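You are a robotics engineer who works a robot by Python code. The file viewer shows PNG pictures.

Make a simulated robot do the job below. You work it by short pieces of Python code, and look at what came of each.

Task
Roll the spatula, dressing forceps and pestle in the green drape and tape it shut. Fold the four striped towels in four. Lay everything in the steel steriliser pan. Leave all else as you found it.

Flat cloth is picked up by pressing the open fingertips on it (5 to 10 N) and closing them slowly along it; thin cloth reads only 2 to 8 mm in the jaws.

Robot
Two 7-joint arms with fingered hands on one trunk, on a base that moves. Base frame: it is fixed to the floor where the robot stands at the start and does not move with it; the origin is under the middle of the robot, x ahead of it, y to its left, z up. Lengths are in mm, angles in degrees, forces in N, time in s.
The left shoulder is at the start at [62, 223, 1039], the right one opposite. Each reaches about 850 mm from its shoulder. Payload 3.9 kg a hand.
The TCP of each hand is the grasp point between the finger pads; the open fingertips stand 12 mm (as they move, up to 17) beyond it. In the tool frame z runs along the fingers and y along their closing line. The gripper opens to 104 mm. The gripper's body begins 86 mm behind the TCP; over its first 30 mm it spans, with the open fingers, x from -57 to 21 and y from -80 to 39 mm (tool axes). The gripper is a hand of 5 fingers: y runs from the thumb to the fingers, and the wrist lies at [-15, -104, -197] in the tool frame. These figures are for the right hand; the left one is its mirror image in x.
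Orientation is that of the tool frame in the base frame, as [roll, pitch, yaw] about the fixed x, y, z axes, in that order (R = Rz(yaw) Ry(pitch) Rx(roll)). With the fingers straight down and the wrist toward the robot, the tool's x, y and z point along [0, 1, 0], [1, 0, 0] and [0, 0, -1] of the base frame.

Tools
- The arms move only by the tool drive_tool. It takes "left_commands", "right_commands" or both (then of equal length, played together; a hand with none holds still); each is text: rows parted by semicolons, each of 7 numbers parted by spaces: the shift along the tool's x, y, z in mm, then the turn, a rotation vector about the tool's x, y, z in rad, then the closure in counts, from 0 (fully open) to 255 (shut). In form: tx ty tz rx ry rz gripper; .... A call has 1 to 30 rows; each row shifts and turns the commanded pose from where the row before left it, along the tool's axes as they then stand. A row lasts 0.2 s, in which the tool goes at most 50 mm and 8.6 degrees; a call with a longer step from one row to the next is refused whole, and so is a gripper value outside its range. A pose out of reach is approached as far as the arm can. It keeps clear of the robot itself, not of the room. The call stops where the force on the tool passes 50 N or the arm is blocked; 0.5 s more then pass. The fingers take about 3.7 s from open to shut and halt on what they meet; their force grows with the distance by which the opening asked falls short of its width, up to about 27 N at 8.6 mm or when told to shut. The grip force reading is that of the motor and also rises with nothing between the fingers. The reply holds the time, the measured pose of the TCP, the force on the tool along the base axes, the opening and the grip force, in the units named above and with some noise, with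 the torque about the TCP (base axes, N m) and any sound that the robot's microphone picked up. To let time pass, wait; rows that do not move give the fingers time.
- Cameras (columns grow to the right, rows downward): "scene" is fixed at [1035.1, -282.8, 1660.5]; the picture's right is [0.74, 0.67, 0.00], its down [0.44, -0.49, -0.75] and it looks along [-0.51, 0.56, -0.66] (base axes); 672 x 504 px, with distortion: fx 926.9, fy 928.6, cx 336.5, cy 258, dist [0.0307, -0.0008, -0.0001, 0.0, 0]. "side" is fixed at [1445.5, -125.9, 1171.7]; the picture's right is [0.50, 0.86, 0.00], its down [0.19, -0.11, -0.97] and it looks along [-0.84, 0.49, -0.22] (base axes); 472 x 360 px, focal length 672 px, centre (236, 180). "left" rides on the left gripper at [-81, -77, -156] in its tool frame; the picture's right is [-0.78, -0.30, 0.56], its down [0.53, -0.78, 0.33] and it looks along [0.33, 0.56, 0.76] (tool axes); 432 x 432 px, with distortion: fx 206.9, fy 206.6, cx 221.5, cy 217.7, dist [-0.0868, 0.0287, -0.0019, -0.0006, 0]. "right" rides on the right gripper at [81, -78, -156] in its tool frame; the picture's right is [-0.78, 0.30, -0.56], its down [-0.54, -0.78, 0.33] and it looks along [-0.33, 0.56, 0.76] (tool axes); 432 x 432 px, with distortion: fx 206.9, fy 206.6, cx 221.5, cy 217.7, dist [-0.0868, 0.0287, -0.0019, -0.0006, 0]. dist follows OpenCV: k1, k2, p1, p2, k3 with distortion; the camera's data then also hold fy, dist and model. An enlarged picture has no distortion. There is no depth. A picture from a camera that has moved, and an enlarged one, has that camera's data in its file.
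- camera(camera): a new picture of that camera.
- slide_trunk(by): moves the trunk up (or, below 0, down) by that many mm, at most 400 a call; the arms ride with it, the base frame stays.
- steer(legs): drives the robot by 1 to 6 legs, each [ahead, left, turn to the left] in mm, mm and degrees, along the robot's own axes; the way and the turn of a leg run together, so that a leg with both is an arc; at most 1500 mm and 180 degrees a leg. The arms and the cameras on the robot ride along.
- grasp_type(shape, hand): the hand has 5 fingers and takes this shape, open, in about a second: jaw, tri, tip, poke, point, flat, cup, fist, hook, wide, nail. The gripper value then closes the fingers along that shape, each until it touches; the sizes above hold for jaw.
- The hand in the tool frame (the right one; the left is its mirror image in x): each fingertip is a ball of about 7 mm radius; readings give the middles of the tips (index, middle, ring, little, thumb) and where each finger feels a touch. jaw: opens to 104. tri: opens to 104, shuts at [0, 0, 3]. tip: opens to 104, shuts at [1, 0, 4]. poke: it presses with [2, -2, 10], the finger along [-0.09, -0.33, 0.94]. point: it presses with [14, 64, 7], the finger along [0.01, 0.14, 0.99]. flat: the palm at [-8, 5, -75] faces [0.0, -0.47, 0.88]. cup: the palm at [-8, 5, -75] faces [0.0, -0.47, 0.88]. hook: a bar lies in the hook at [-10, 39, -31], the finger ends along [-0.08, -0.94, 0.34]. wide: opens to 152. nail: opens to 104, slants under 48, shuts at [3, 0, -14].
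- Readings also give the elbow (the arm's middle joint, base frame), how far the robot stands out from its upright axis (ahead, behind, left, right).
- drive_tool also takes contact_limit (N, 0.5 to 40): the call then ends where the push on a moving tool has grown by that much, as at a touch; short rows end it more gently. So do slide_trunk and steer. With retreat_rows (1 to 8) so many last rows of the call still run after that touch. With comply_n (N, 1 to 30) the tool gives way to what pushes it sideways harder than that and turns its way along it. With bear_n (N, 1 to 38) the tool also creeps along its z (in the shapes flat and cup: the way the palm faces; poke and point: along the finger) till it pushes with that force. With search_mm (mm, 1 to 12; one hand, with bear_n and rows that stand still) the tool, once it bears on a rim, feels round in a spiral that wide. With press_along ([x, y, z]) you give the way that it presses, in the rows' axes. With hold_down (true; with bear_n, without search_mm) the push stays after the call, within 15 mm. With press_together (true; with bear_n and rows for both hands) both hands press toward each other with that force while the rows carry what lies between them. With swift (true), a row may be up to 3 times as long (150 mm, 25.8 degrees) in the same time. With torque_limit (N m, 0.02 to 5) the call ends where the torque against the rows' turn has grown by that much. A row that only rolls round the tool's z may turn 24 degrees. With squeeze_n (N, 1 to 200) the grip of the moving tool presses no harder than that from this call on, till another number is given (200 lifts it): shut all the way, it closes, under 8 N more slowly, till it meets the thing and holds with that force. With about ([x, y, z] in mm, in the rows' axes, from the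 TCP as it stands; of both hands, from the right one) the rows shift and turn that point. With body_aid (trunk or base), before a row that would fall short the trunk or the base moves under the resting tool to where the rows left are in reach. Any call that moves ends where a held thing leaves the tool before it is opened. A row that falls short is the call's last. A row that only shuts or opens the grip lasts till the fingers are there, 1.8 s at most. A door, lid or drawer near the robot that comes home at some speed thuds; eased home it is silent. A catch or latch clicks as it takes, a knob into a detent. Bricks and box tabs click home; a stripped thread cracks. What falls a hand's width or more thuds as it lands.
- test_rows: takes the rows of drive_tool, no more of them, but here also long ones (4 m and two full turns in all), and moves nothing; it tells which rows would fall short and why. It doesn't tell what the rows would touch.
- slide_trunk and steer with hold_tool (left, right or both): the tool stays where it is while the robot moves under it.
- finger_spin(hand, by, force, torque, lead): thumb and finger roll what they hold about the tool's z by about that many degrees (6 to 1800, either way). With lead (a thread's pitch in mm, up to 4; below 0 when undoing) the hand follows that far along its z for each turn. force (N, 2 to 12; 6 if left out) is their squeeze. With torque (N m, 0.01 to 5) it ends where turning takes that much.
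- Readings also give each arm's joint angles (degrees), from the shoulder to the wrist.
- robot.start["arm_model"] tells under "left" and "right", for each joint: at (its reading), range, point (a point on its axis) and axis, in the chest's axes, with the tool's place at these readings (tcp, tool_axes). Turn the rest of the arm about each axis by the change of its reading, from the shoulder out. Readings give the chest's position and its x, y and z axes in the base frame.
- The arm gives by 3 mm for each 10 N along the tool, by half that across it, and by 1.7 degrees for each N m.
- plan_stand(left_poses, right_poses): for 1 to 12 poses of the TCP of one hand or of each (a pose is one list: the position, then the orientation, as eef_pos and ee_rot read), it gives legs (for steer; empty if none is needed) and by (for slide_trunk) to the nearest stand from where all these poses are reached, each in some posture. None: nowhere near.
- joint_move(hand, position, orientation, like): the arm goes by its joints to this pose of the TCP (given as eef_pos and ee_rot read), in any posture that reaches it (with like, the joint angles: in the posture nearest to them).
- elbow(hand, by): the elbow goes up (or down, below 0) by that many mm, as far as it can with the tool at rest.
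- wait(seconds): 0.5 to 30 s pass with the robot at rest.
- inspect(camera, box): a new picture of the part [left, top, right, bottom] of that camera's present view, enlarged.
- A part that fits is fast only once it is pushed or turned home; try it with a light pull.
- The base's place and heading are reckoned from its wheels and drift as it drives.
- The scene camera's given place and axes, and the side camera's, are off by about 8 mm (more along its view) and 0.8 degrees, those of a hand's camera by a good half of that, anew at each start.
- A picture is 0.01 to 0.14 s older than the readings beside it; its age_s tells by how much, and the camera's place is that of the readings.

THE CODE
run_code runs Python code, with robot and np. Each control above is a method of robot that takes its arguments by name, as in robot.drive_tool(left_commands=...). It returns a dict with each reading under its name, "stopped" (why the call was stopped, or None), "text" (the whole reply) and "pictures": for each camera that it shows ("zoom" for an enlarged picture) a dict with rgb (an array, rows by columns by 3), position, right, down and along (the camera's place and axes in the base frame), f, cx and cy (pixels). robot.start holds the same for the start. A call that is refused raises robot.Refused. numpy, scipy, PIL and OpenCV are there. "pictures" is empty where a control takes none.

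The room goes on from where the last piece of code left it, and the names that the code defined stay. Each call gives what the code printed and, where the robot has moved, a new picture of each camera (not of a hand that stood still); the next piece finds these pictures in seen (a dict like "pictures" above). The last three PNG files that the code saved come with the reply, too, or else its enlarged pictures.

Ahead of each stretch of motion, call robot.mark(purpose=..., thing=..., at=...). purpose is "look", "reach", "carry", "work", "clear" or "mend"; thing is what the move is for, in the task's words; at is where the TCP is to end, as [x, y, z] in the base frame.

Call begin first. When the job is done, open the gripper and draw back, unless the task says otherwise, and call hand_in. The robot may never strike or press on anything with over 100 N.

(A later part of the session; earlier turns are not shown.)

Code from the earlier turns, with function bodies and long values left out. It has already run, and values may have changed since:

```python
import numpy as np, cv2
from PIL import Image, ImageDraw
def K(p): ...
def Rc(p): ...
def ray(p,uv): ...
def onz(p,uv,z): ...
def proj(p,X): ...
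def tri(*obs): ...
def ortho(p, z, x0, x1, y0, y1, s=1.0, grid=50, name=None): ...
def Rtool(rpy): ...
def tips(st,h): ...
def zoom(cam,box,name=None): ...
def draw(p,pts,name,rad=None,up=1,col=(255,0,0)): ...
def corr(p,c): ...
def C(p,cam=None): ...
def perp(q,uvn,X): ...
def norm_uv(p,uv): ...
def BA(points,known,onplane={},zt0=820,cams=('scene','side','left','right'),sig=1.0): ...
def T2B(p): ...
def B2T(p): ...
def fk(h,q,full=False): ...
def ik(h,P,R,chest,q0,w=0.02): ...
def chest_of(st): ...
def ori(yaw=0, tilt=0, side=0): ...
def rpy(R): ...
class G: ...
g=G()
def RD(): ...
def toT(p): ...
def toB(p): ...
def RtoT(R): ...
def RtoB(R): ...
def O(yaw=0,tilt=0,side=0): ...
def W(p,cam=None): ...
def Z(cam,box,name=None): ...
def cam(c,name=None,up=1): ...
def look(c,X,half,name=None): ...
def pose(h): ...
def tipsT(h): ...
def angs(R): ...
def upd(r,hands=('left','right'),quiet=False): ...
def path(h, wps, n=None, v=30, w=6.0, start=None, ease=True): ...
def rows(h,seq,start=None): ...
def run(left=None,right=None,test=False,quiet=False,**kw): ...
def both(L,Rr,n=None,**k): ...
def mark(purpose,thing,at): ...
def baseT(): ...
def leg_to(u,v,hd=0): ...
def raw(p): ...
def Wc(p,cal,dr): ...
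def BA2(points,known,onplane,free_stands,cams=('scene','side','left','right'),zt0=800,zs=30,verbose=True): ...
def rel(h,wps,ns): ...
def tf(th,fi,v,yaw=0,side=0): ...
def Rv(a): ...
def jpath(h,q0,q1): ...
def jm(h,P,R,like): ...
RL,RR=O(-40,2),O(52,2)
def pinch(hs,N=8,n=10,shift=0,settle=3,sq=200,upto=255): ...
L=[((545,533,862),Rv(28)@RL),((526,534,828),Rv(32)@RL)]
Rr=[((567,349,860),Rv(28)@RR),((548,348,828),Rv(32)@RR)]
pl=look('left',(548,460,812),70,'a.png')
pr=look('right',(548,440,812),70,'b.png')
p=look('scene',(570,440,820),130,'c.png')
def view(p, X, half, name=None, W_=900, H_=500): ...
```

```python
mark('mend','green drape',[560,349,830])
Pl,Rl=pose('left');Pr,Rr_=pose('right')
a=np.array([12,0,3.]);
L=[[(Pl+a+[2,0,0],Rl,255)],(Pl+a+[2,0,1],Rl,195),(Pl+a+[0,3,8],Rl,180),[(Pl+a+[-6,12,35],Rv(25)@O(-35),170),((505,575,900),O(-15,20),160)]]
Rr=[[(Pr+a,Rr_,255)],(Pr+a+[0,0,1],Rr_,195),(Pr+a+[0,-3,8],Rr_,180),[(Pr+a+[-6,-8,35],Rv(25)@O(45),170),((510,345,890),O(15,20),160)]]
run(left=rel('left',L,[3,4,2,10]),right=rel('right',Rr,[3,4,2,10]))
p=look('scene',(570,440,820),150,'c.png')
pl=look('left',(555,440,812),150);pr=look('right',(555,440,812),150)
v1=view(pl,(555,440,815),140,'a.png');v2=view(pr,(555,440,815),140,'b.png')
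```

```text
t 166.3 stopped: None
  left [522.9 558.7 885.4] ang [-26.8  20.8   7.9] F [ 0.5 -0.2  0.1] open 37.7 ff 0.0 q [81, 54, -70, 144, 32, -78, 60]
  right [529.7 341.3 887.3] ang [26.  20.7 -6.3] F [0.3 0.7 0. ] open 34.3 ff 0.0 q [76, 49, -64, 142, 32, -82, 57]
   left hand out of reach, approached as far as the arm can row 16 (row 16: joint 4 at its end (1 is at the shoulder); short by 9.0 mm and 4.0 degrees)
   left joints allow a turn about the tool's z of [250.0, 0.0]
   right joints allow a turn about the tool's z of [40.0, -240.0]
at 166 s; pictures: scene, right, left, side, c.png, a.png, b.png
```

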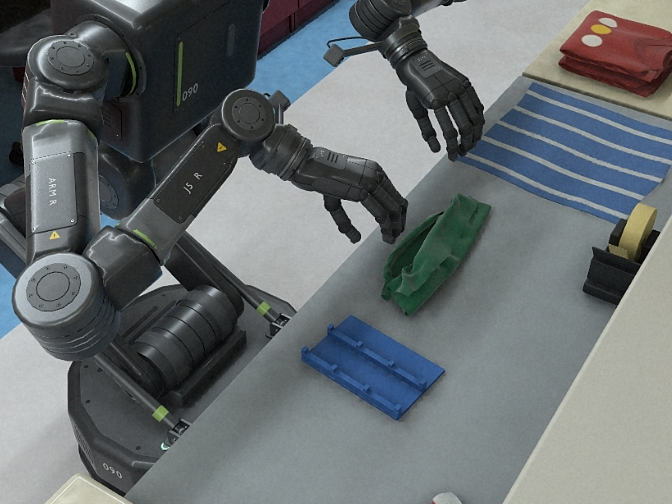

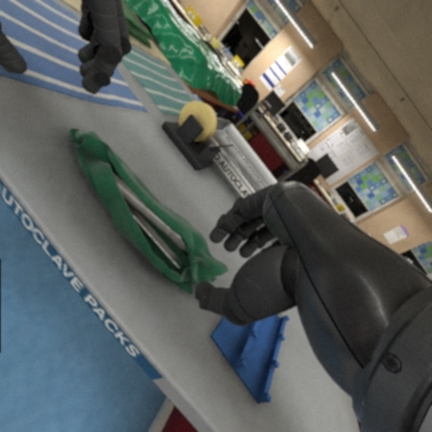

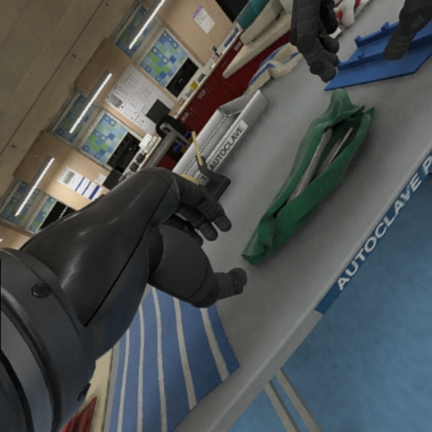

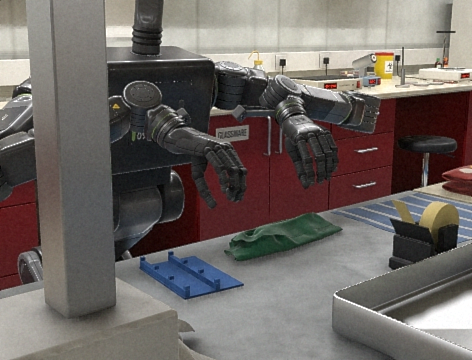

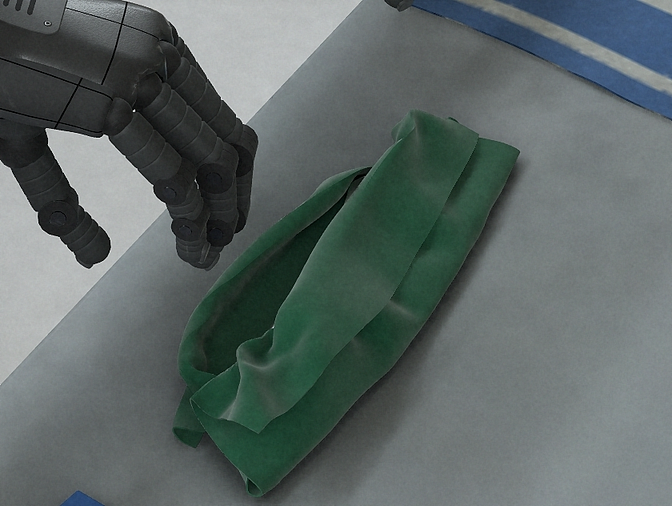

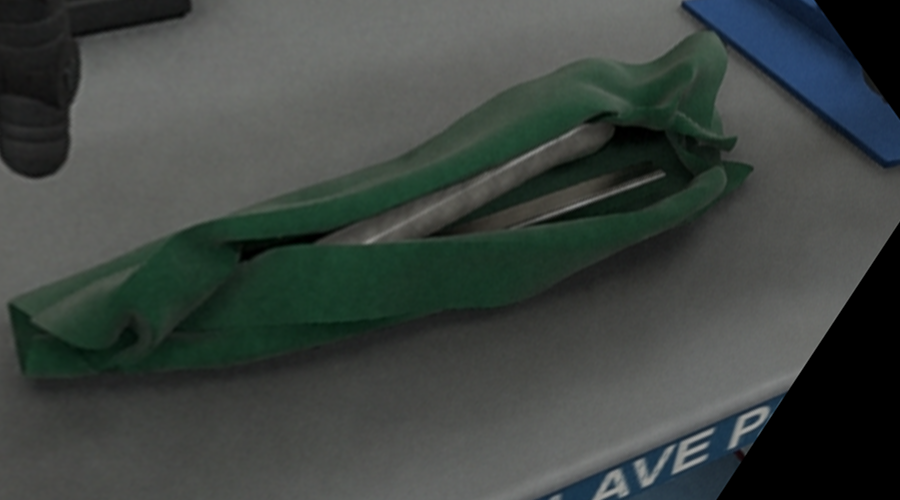

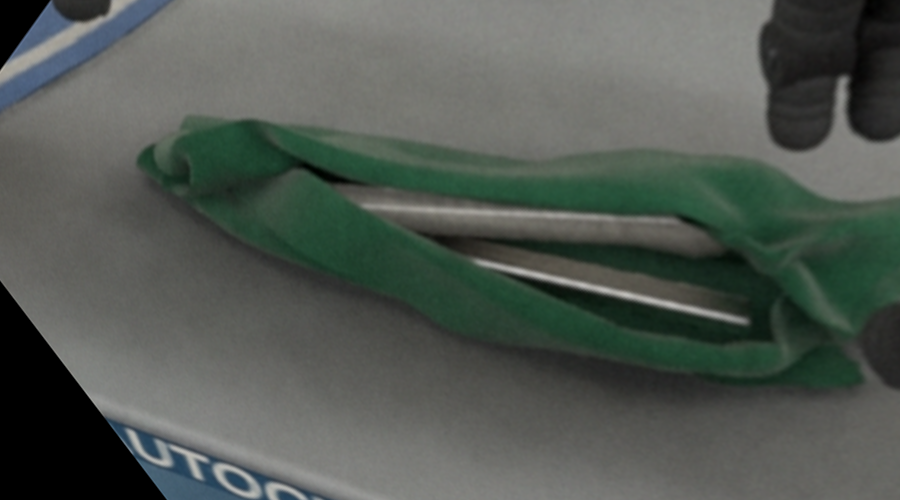

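```python
pc=look('scene',(585,440,820),140); ortho(pc,825,510,650,280,590,3.5,10,'a.png')
ps=look('side',(590,430,815),110,'b.png')
ortho(pl,812,510,650,280,590,3.5,10,'c.png')
print(tri((v1,(664,173)),(v2,(749,322))))
```

```text
(array([566.4, 348.8, 808.1]), array([1.3, 1.3]))
at 166 s; pictures: a.png, b.png, c.png
```

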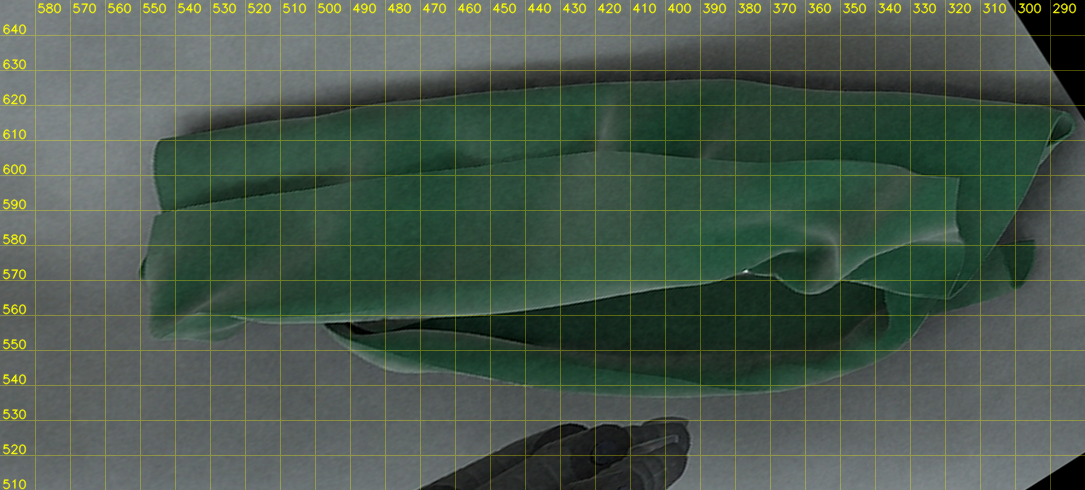

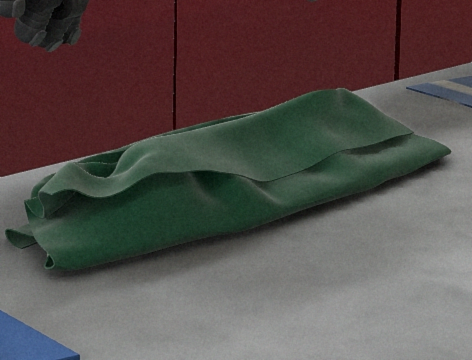

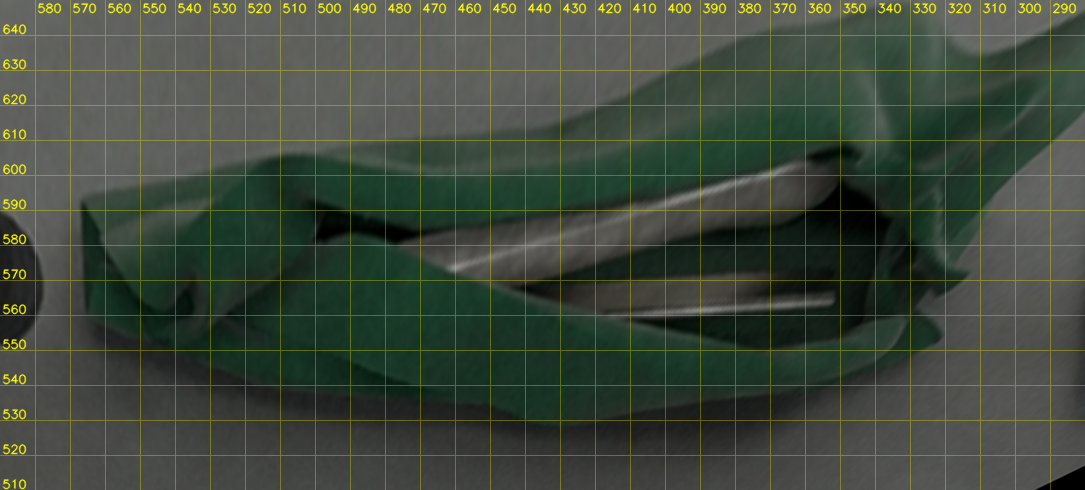

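```python
mark('mend','green drape',[460,341,887])
upd(robot.steer(legs=[leg_to(5,443)]))
upd(robot.grasp_type(shape='flat',hand='right'),quiet=True); upd(robot.grasp_type(shape='flat',hand='left'),quiet=True); g.grip={'left':0,'right':0}
print(g.st['right_fingertips'],g.st['left_fingertips']); print(tipsT('right'),tipsT('left'),baseT())
p=look('scene',tipsT('right')[1],90); draw(p,tipsT('right'),'a.png',7)
p=look('side',tipsT('left')[1],90); draw(p,tipsT('left'),'b.png',7)
pl=cam('left');pr=cam('right')
ortho(pr,812,460,900,200,650,2,20,'c.png')
```

```text
t 168.0 stopped: None
  left [457.4 554.4 885.4] ang [-27.4  20.9   7.7] F [0.5 0.  0. ] open 37.7 ff 0.0 q [81, 54, -70, 144, 32, -78, 60]
  right [461.7 336.8 886.7] ang [25.4 20.4 -6.1] F [0.4 0.4 0. ] open 34.4 ff 0.1 q [76, 49, -64, 142, 33, -82, 57]
[[10.9, 93.1, -20.9], [-10.8, 106.3, -19.2], [-33.4, 96.7, -23.7], [-54.9, 76.0, -35.6], [41.1, 55.6, -46.6]] [[-10.5, 92.5, -19.8], [9.9, 98.9, -11.8], [31.5, 92.1, -18.5], [53.8, 72.6, -33.4], [-46.3, 52.9, -46.1]]
[[528.2 383.3 937.9]
 [548.5 368.9 943.1]
 [547.7 344.1 946.2]
 [534.4 315.5 952.2]
 [475.4 394.4 945.8]] [[521.7 506.  935.9]
 [538.5 521.3 933.4]
 [539.2 544.  939.9]
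 [526.7 573.1 949.5]
 [464.2 491.8 941.7]] (array([  6.6, 440.4]), np.float64(-0.5016955464348554))
at 170 s; pictures: scene, right, left, side, a.png, b.png, c.png
```

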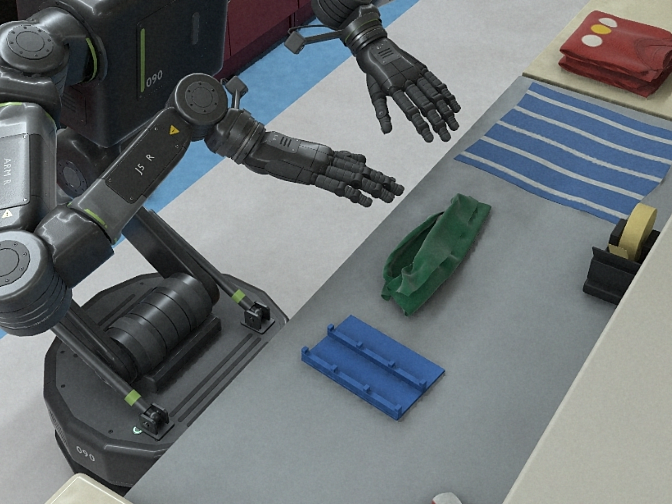

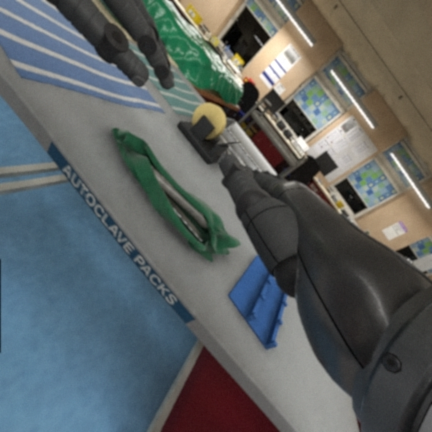

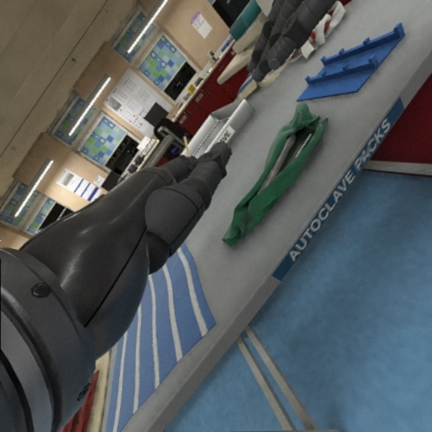

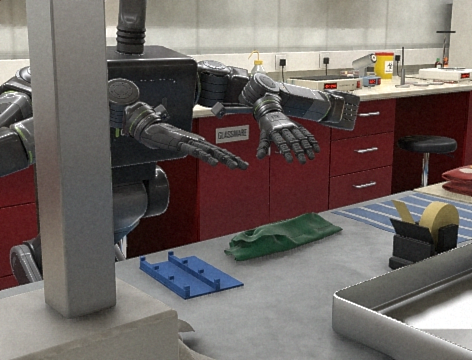

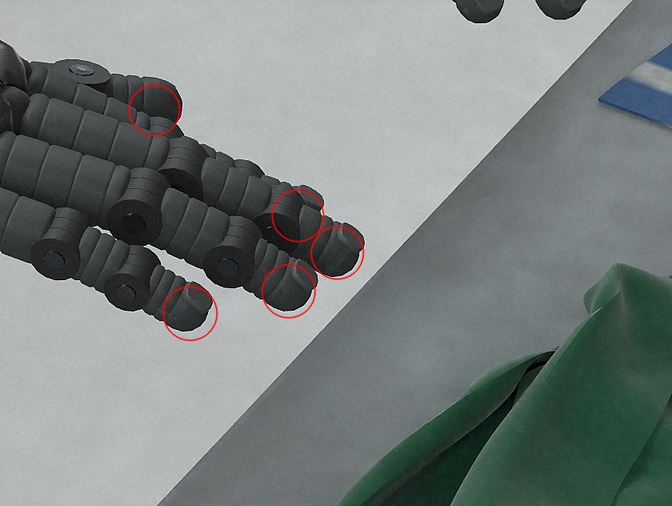

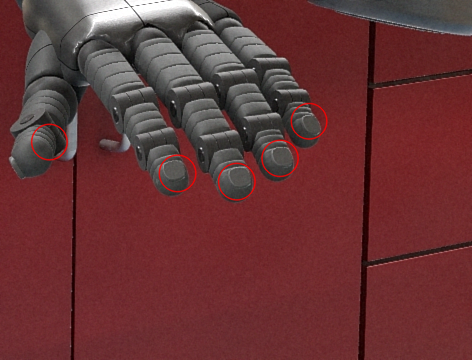

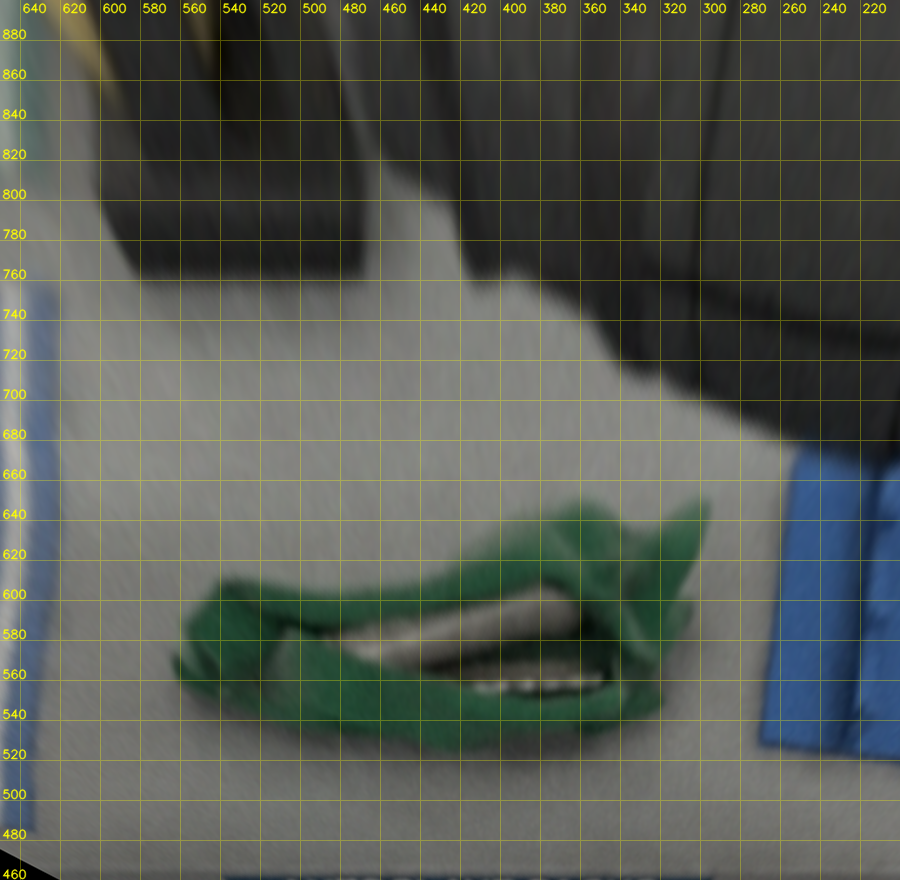

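```python
FT={'right':np.array([-10.8,106.3,-19.2]),'left':np.array([10.8,106.3,-19.2])}
def fl(h,tip,R): return (np.array(tip,float)-R@FT[h],R,0)
RFr,RFl=O(18,0,4),O(-18,0,-4)
mark('mend','green drape',fl('right',(715,388,809),RFr)[0])
run(**both([fl('left',(578,503,870),RFl),fl('left',(586,498,836),RFl)],[fl('right',(585,382,875),RFr),fl('right',(595,388,840),RFr)],n=10),quiet=True)
def down_in(R): return [float(x) for x in R.T@np.array([0,0,-1.])]
print(down_in(RFr),down_in(RFl))
run(**both([fl('left',(586,498,824),RFl)],[fl('right',(595,388,829),RFr)],n=4,ease=False),contact_limit=3); print(tipsT('right')[:3],tipsT('left')[:3])
p=look('side',(590,440,820),130,'a.png')
p=look('scene',(590,440,820),150,'b.png')
```

```text
[-0.0697564737441253, 0.0, 0.9975640502598243] [0.0697564737441253, 0.0, 0.9975640502598243]
t 173.9 stopped: None
  left [481.7 519.4 805.2] ang [-17.8  -0.   -3.9] F [ 0.3 -0.2  0.3] open 0.0 ff 0.0 q [79, 42, -72, 124, 47, -80, 62]
  right [490.9 366.3 811.3] ang [17.6  0.1  4. ] F [0.1 0.3 1. ] open 0.0 ff 0.1 q [74, 38, -66, 121, 46, -83, 58]
   left joints allow a turn about the tool's z of [220.0, -110.0]
   right joints allow a turn about the tool's z of [140.0, -220.0]
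[[576.7 403.4 833.1]
 [596.8 387.7 830.8]
 [593.6 362.1 832.8]] [[569.9 480.6 831.4]
 [585.6 498.  823.2]
 [584.6 522.6 825.9]]
at 174 s; pictures: scene, right, left, side, a.png, b.png
```

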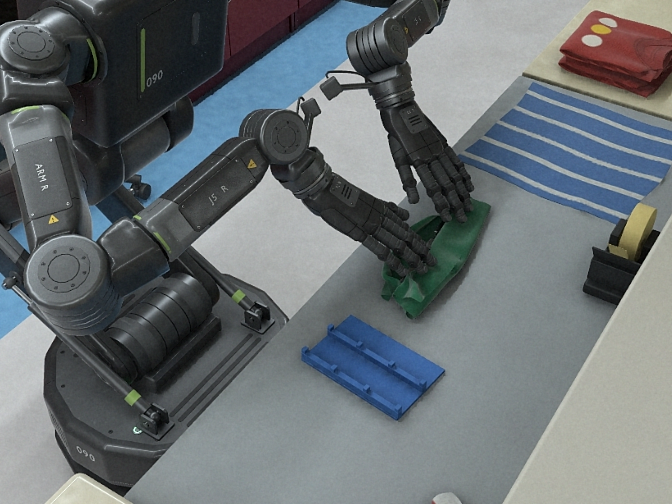

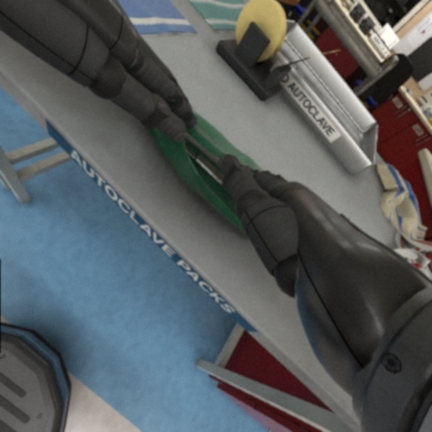

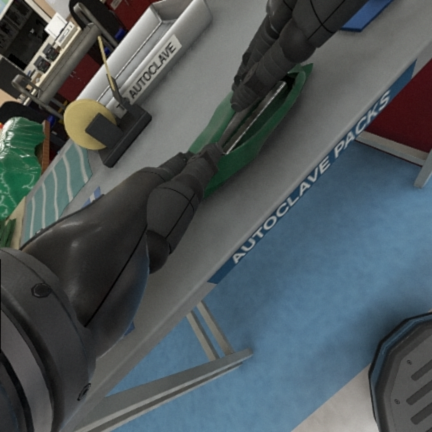

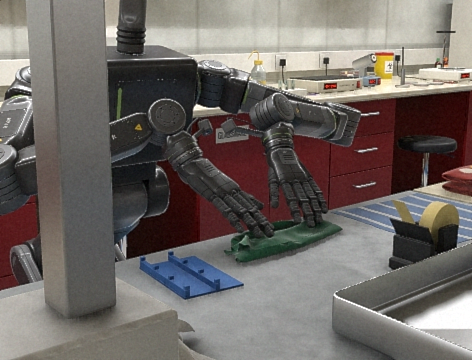

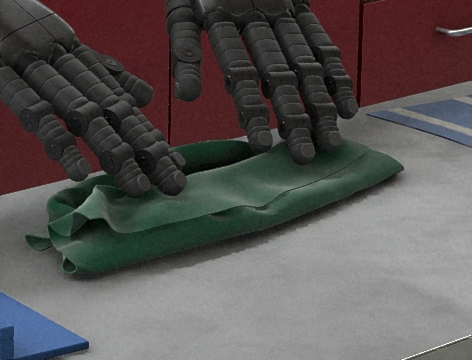

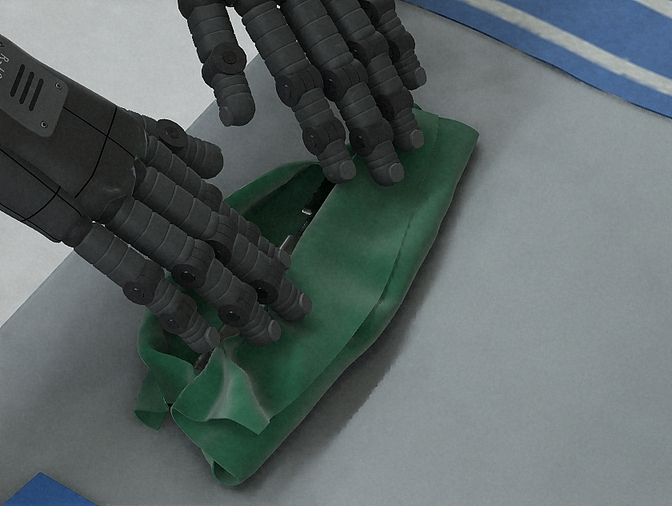

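```python
Rr=[fl('right',(u,386,z),RFr) for u,z in [(599,828.5),(606,828),(614,827),(622,824),(630,818),(637,812),(644,809.5),(650,809)]]
L=[fl('left',(u,500,z),RFl) for u,z in [(589,821),(596,818),(604,815),(612,811),(620,809.5),(627,809),(634,809),(640,809)]]
run(left=L,right=Rr); print(tipsT('right')[:3],tipsT('left')[:3])
p=look('side',(620,440,820),130,'a.png')
p=look('scene',(620,440,820),160,'b.png')
```

```text
t 176.1 stopped: None
  left [534.6 521.  791. ] ang [-17.9  -0.2  -4.3] F [-0.1 -0.4  0.6] open 0.0 ff 0.0 q [78, 39, -72, 112, 48, -74, 55]
  right [544.8 364.8 790.5] ang [18.1 -0.   4. ] F [ 0.1 -0.   0.4] open 0.0 ff 0.1 q [74, 35, -66, 109, 46, -76, 50]
   left joints allow a turn about the tool's z of [200.0, -130.0]
   right joints allow a turn about the tool's z of [140.0, -190.0]
[[632.8 404.3 815.4]
 [649.8 386.  810.4]
 [647.6 361.6 811.8]] [[622.9 482.1 817. ]
 [638.6 499.4 808.5]
 [637.6 524.1 811.1]]
at 176 s; pictures: scene, right, left, side, a.png, b.png
```

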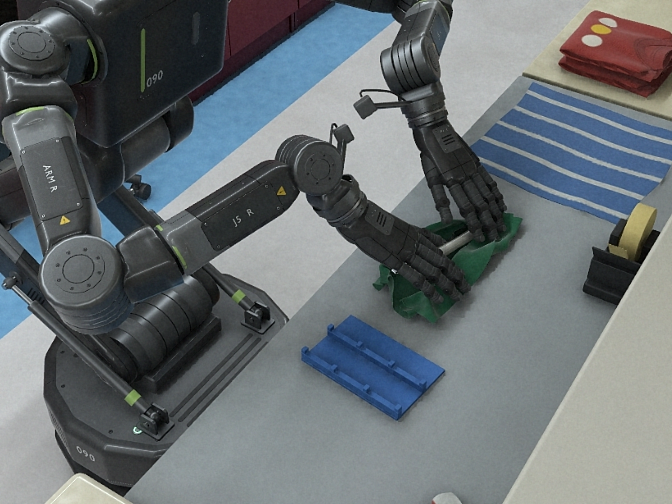

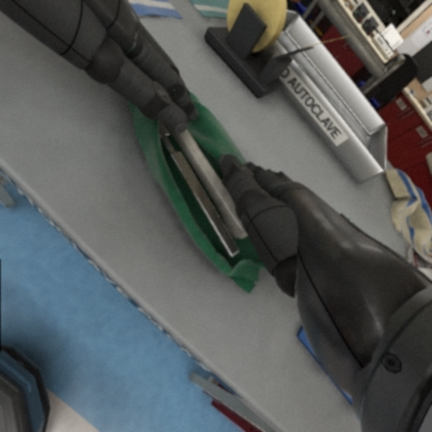

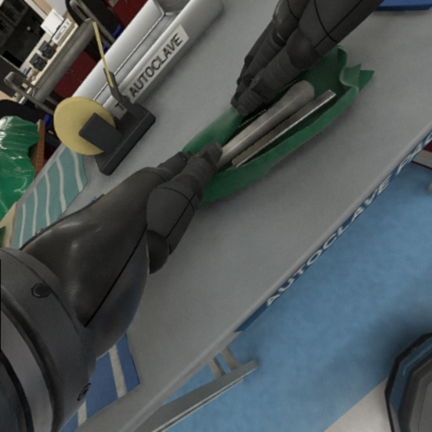

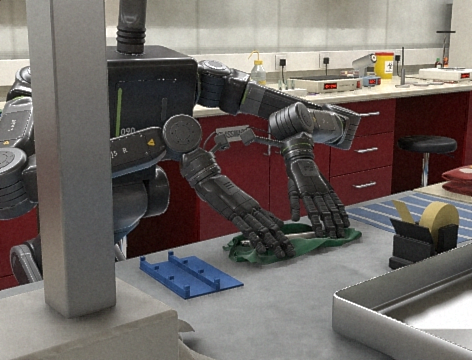

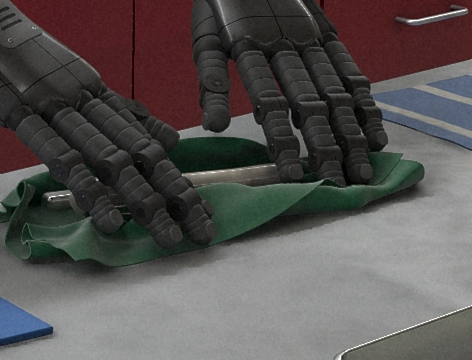

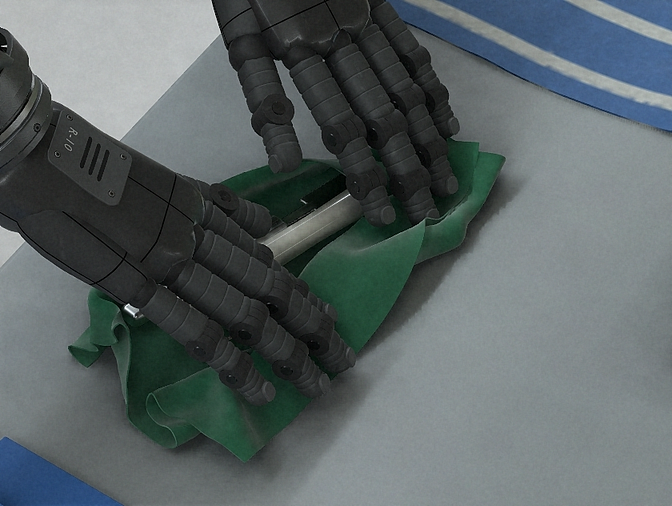

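```python
Rr=[fl('right',(650,386,807.5),RFr)]*2+[fl('right',(u,386,807.5),RFr) for u in np.linspace(656,700,9)]
L=path('left',[fl('left',(636,505,825),RFl),fl('left',(590,540,860),O(-25,0,-4))],n=11)
run(left=L,right=Rr); print(tipsT('right')[:3])
p=look('side',(620,440,820),140,'a.png')
p=look('scene',(630,440,820),180,'b.png')
p=look('left',(620,440,820),160,'c.png')
```

```text
t 178.9 stopped: None
  left [488.5 574.4 841.4] ang [-25.1   0.3  -4. ] F [ 0.2 -0.   0.3] open 0.0 ff 0.1 q [81, 53, -67, 124, 61, -72, 46]
  right [595.4 364.9 789.1] ang [18.1  0.1  4. ] F [ 0.1 -0.3  0.3] open 96.0 ff 0.0 q [76, 31, -65, 97, 48, -72, 43]
   left joints allow a turn about the tool's z of [210.0, -130.0]
   right joints allow a turn about the tool's z of [140.0, -120.0]
[[683.3 404.2 815.3]
 [699.1 387.3 808.4]
 [698.1 361.7 810.6]]
at 179 s; pictures: scene, right, left, side, a.png, b.png, c.png
```

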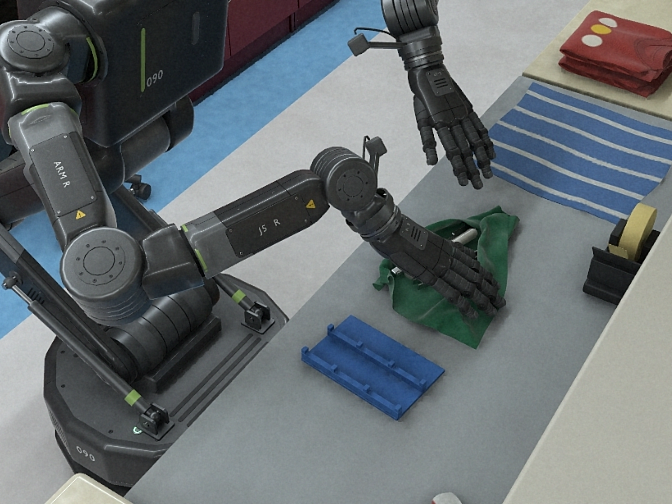

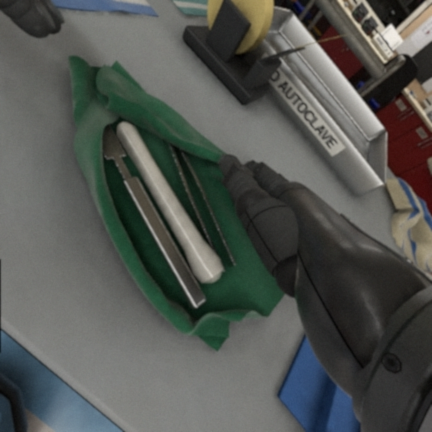

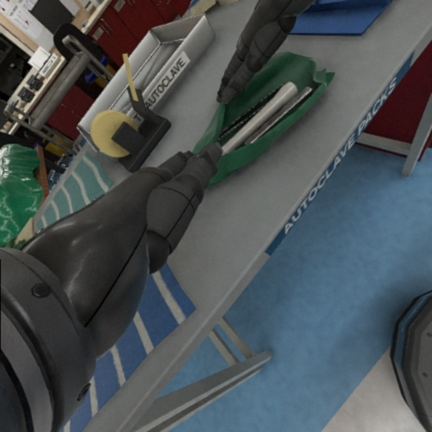

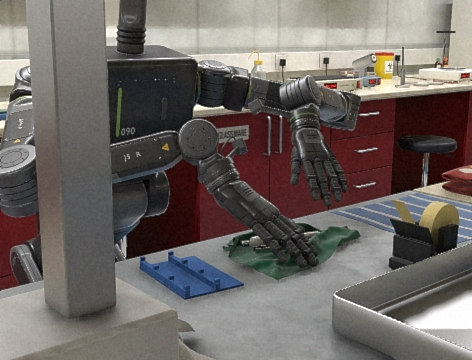

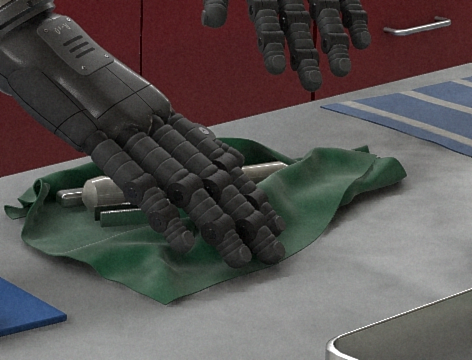

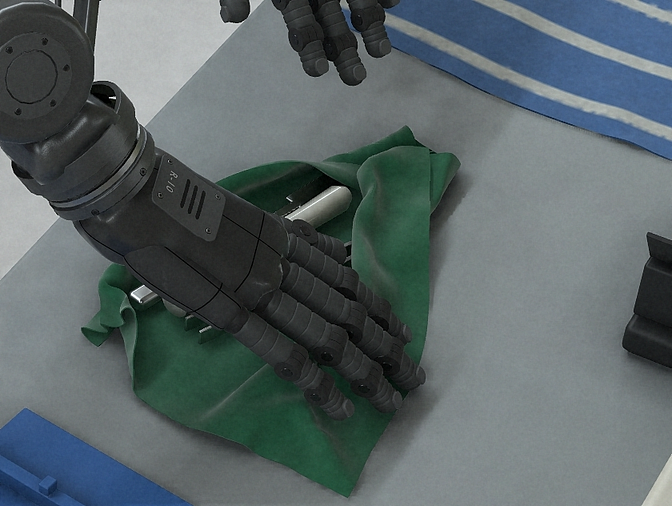

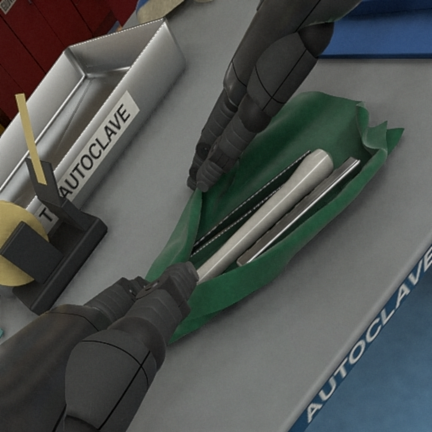

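```python
pr=look('right',(600,450,810),150,'a.png'); ortho(pr,808,490,740,270,600,3.2,20,'b.png')
pc=look('scene',(630,440,820),170); ortho(pc,808,490,740,270,600,3.2,20,'c.png')
```

```text
at 179 s; pictures: a.png, b.png, c.png
```

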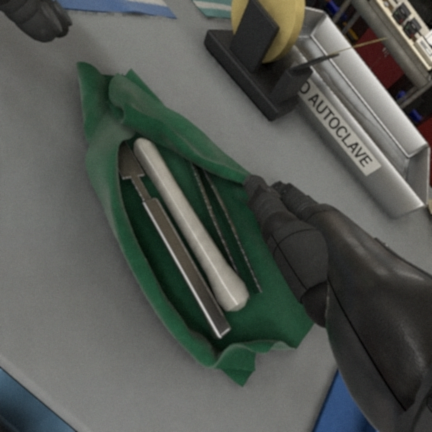

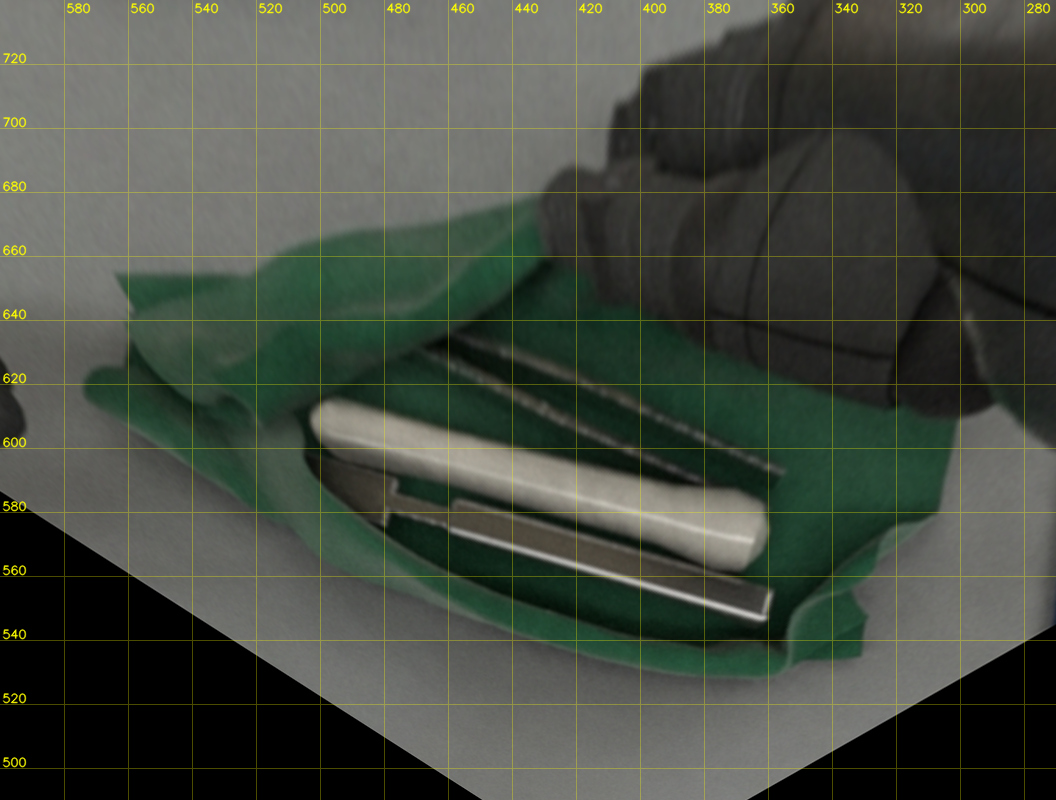

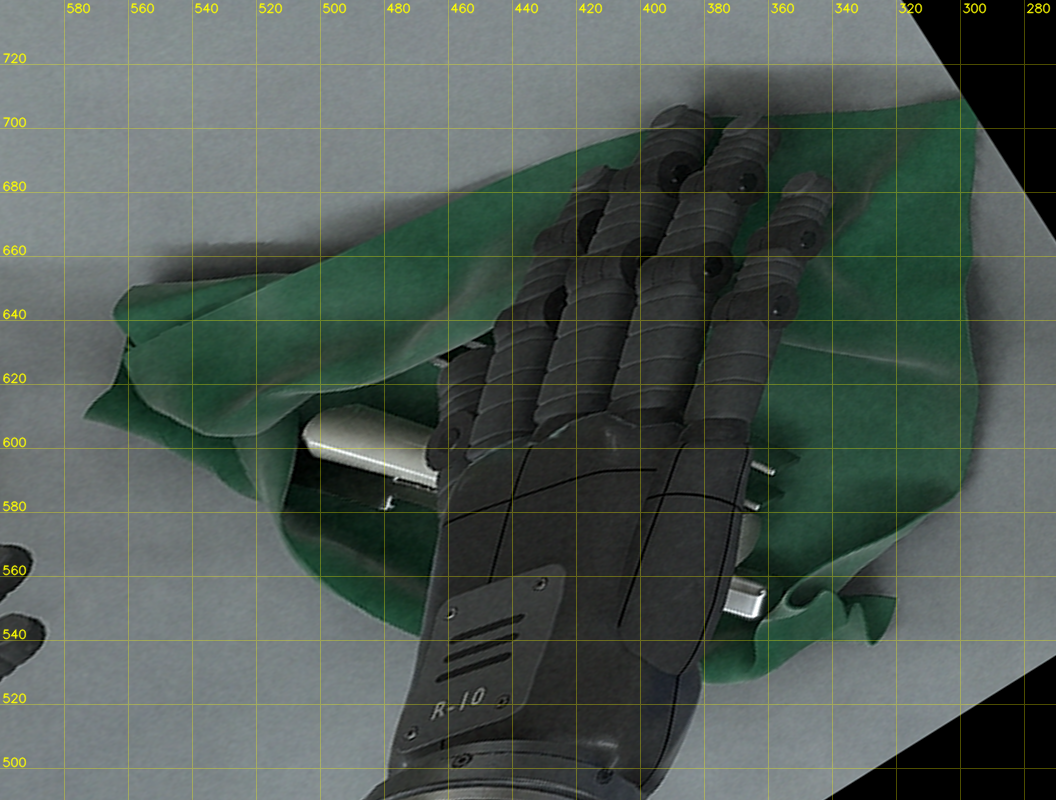

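```python
RFl=O(-14,0,-4)
L=path('left',[fl('left',(645,505,845),RFl),fl('left',(652,498,818),RFl)],n=7)
L+=[fl('left',(u,v,z),RFl) for u,v,z in [(655,498,816),(661,499,814),(668,500,811),(675,502,808.5),(682,504,807),(689,506,806.5),(696,508,806.5),(702,510,806.5),(706,511,806.5)]]
run(left=L); print(tipsT('left')[:3])
p=look('side',(640,470,820),140,'a.png')
p=look('scene',(630,440,820),180,'b.png')
pr=look('right',(600,470,810),150,'c.png')
```

```text
t 182.7 stopped: None
  left [600.  524.9 787.1] ang [-14.   -0.2  -3.8] F [ 0.2 -0.3  0.3] open 0.0 ff 0.1 q [80, 34, -72, 98, 49, -70, 50]
   left joints allow a turn about the tool's z of [120.0, -140.0]
[[690.7 491.9 813. ]
 [707.6 510.1 807.8]
 [702.6 534.8 807.5]]
at 183 s; pictures: scene, left, side, a.png, b.png, c.png
```

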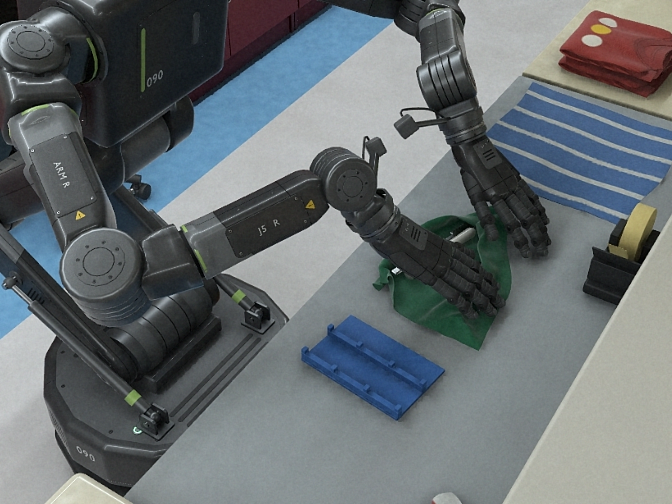

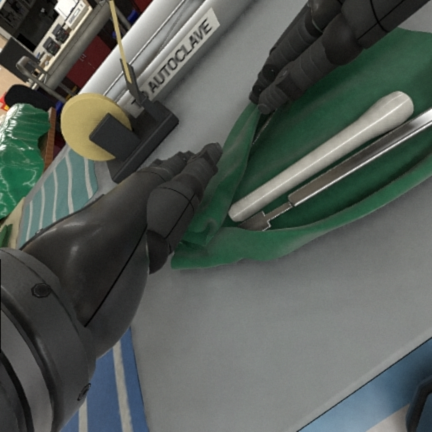

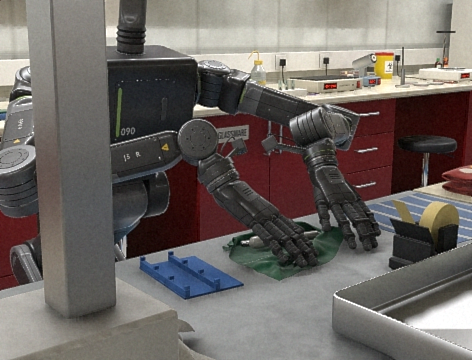

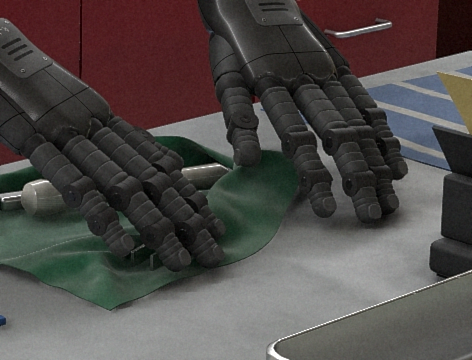

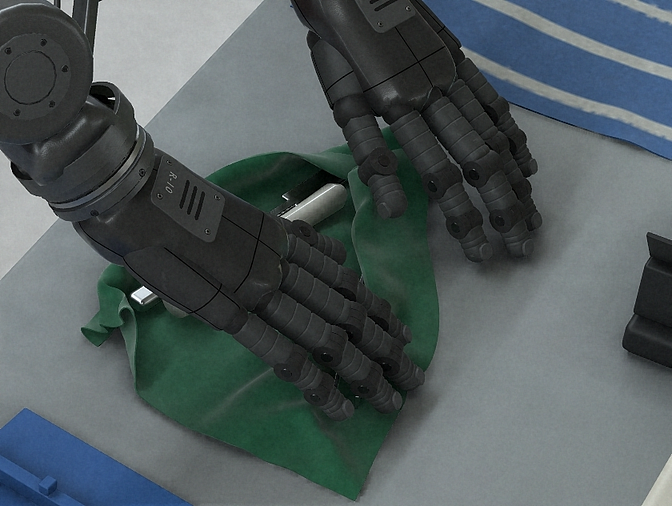

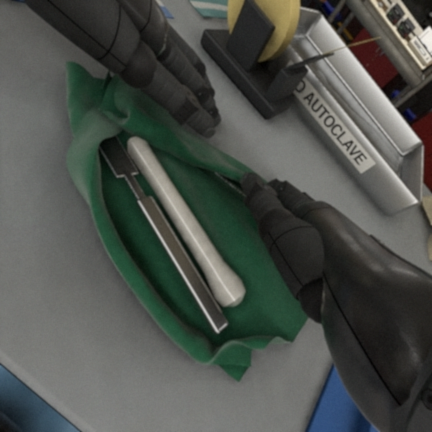

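```python
p=look('side',(680,390,810),70,'a.png')
pl=look('left',(630,450,810),130,'b.png'); ortho(pl,808,490,740,270,600,3.2,20,'c.png')
```

```text
at 183 s; pictures: a.png, b.png, c.png
```

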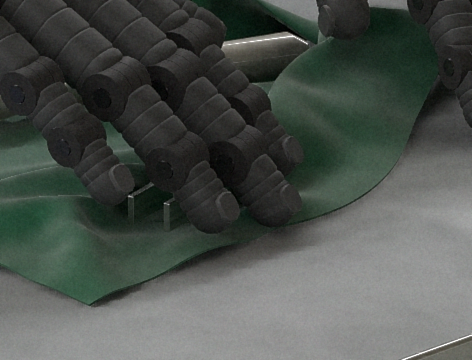

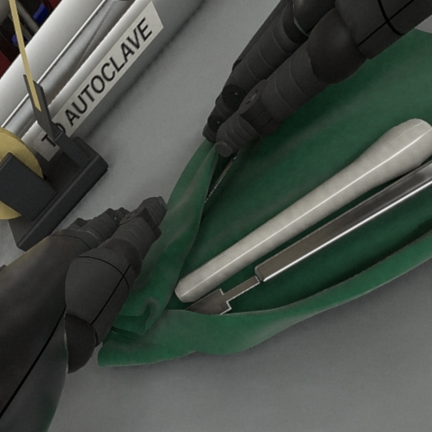

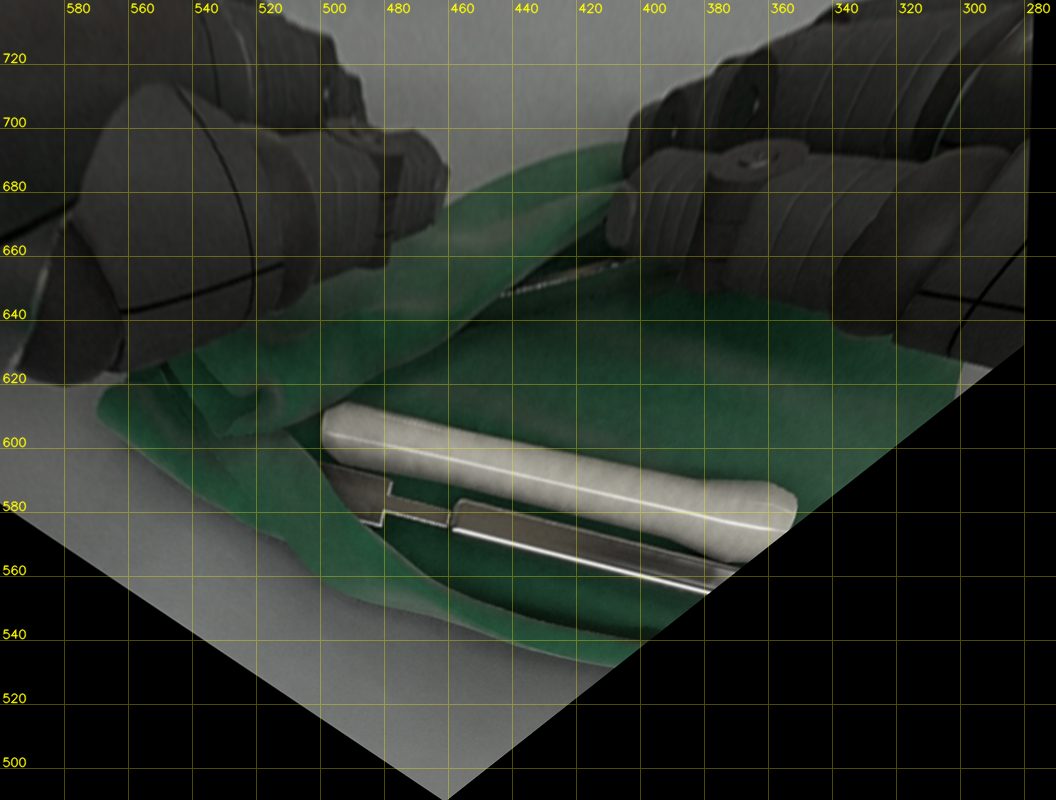

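```python
RFl=O(-20,0,-4)
L=path('left',[fl('left',(700,512,835),O(-15,0,-4)),fl('left',(600,510,850),RFl),fl('left',(568,503,832),RFl),fl('left',(571,503,812),RFl)],n=13)
Pr,Rr_=pose('right'); Rr=[(Pr+[-2,0,0],Rr_,0)]*3+[(Pr+[-2,0,-3.5],Rr_,0)]
run(left=L,right=Rr)
run(left=[fl('left',(571,503,812),RFl)]*5,bear_n=3,press_along=down_in(RFl)); print(tipsT('left')[:3],tipsT('right')[:3])
p=look('scene',(600,480,820),130,'b.png')
pr=look('right',(580,490,810),100,'c.png')
```

```text
t 185.9 stopped: None
  left [467.1 528.3 794.2] ang [-19.8  -0.2  -3.9] F [ 0.2 -0.1  0.3] open 0.0 ff 0.1 q [77, 45, -73, 127, 47, -77, 61]
  right [593.7 364.9 787.8] ang [18.1  0.8  3.9] F [ 0.  -0.5  4.2] open 96.0 ff 0.1 q [76, 32, -66, 98, 48, -71, 44]
   left joints allow a turn about the tool's z of [220.0, -110.0]
   right joints allow a turn about the tool's z of [140.0, -120.0]
t 187.4 stopped: None
  left [466.4 527.6 788. ] ang [-20.2   0.4  -4.3] F [0.1 0.1 1.5] open 0.0 ff 0.1 q [76, 45, -74, 127, 45, -76, 61]
   left_mean force [0.27, -0.08, 0.75]
   right_mean force [0.64, 0.13, 4.26]
   left joints allow a turn about the tool's z of [220.0, -110.0]
[[552.8 485.3 815. ]
 [571.3 501.6 807.9]
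 [569.2 526.7 809.1]] [[681.3 404.5 815.2]
 [698.5 386.9 807.5]
 [696.3 362.1 810.5]]
at 187 s; pictures: scene, left, side, b.png, c.png
```

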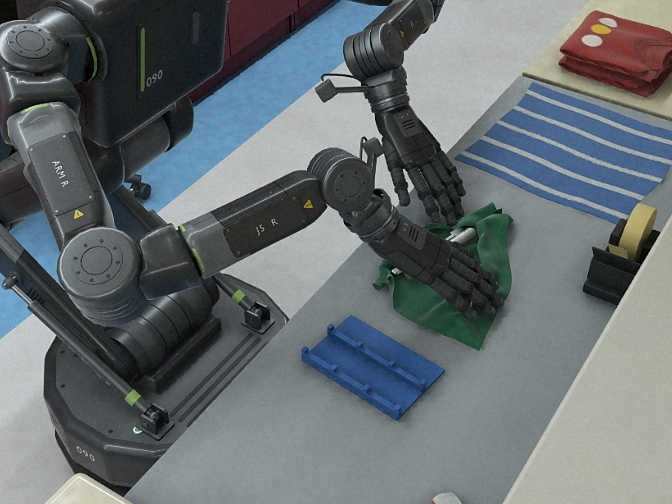

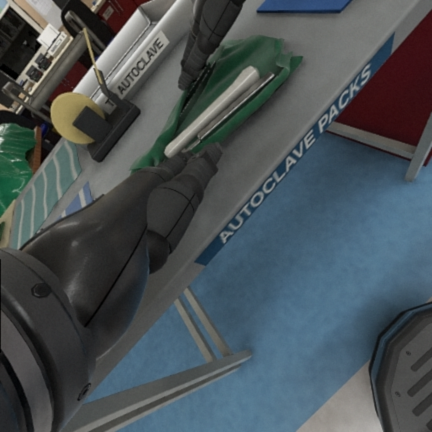

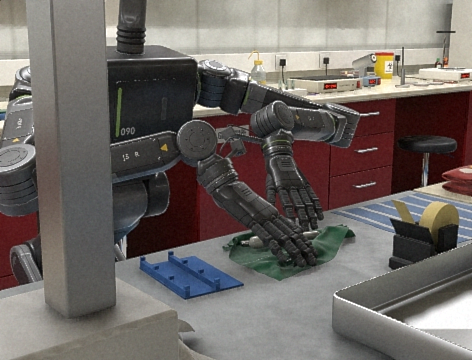

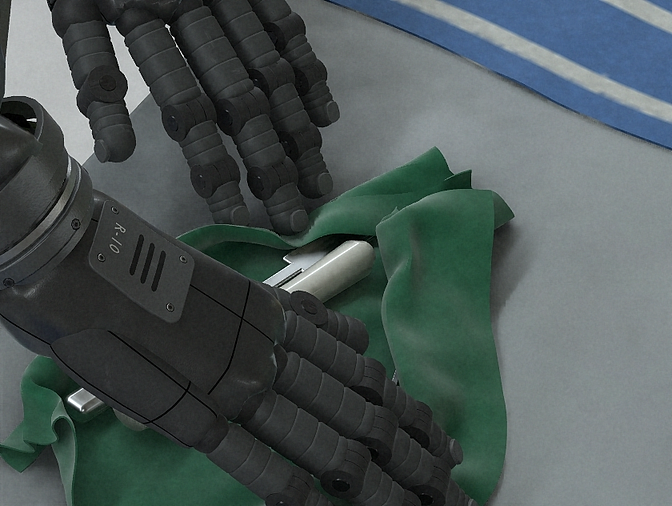

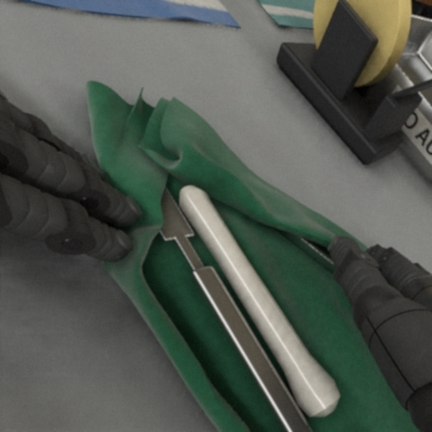

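```python
P,R=pose('left')
run(left=[(P,R,0)]*2+[(P+[-d,d*0.12,0],R,0) for d in np.linspace(4,72,12)],bear_n=3.5,press_along=down_in(R)); print(tipsT('left')[:3])
p=look('scene',(600,460,820),170,'b.png')
pr=look('right',(570,470,810),140,'c.png')
```

```text
t 190.8 stopped: None
  left [394.9 536.8 787. ] ang [-20.3   1.   -4.2] F [ 1.5 -0.6  3.9] open 0.0 ff 0.0 q [72, 50, -74, 141, 40, -82, 69]
   left joints allow a turn about the tool's z of [240.0, -90.0]
[[481.  494.3 815. ]
 [498.3 511.7 807.5]
 [497.6 535.6 809.2]]
at 191 s; pictures: scene, left, side, b.png, c.png
```

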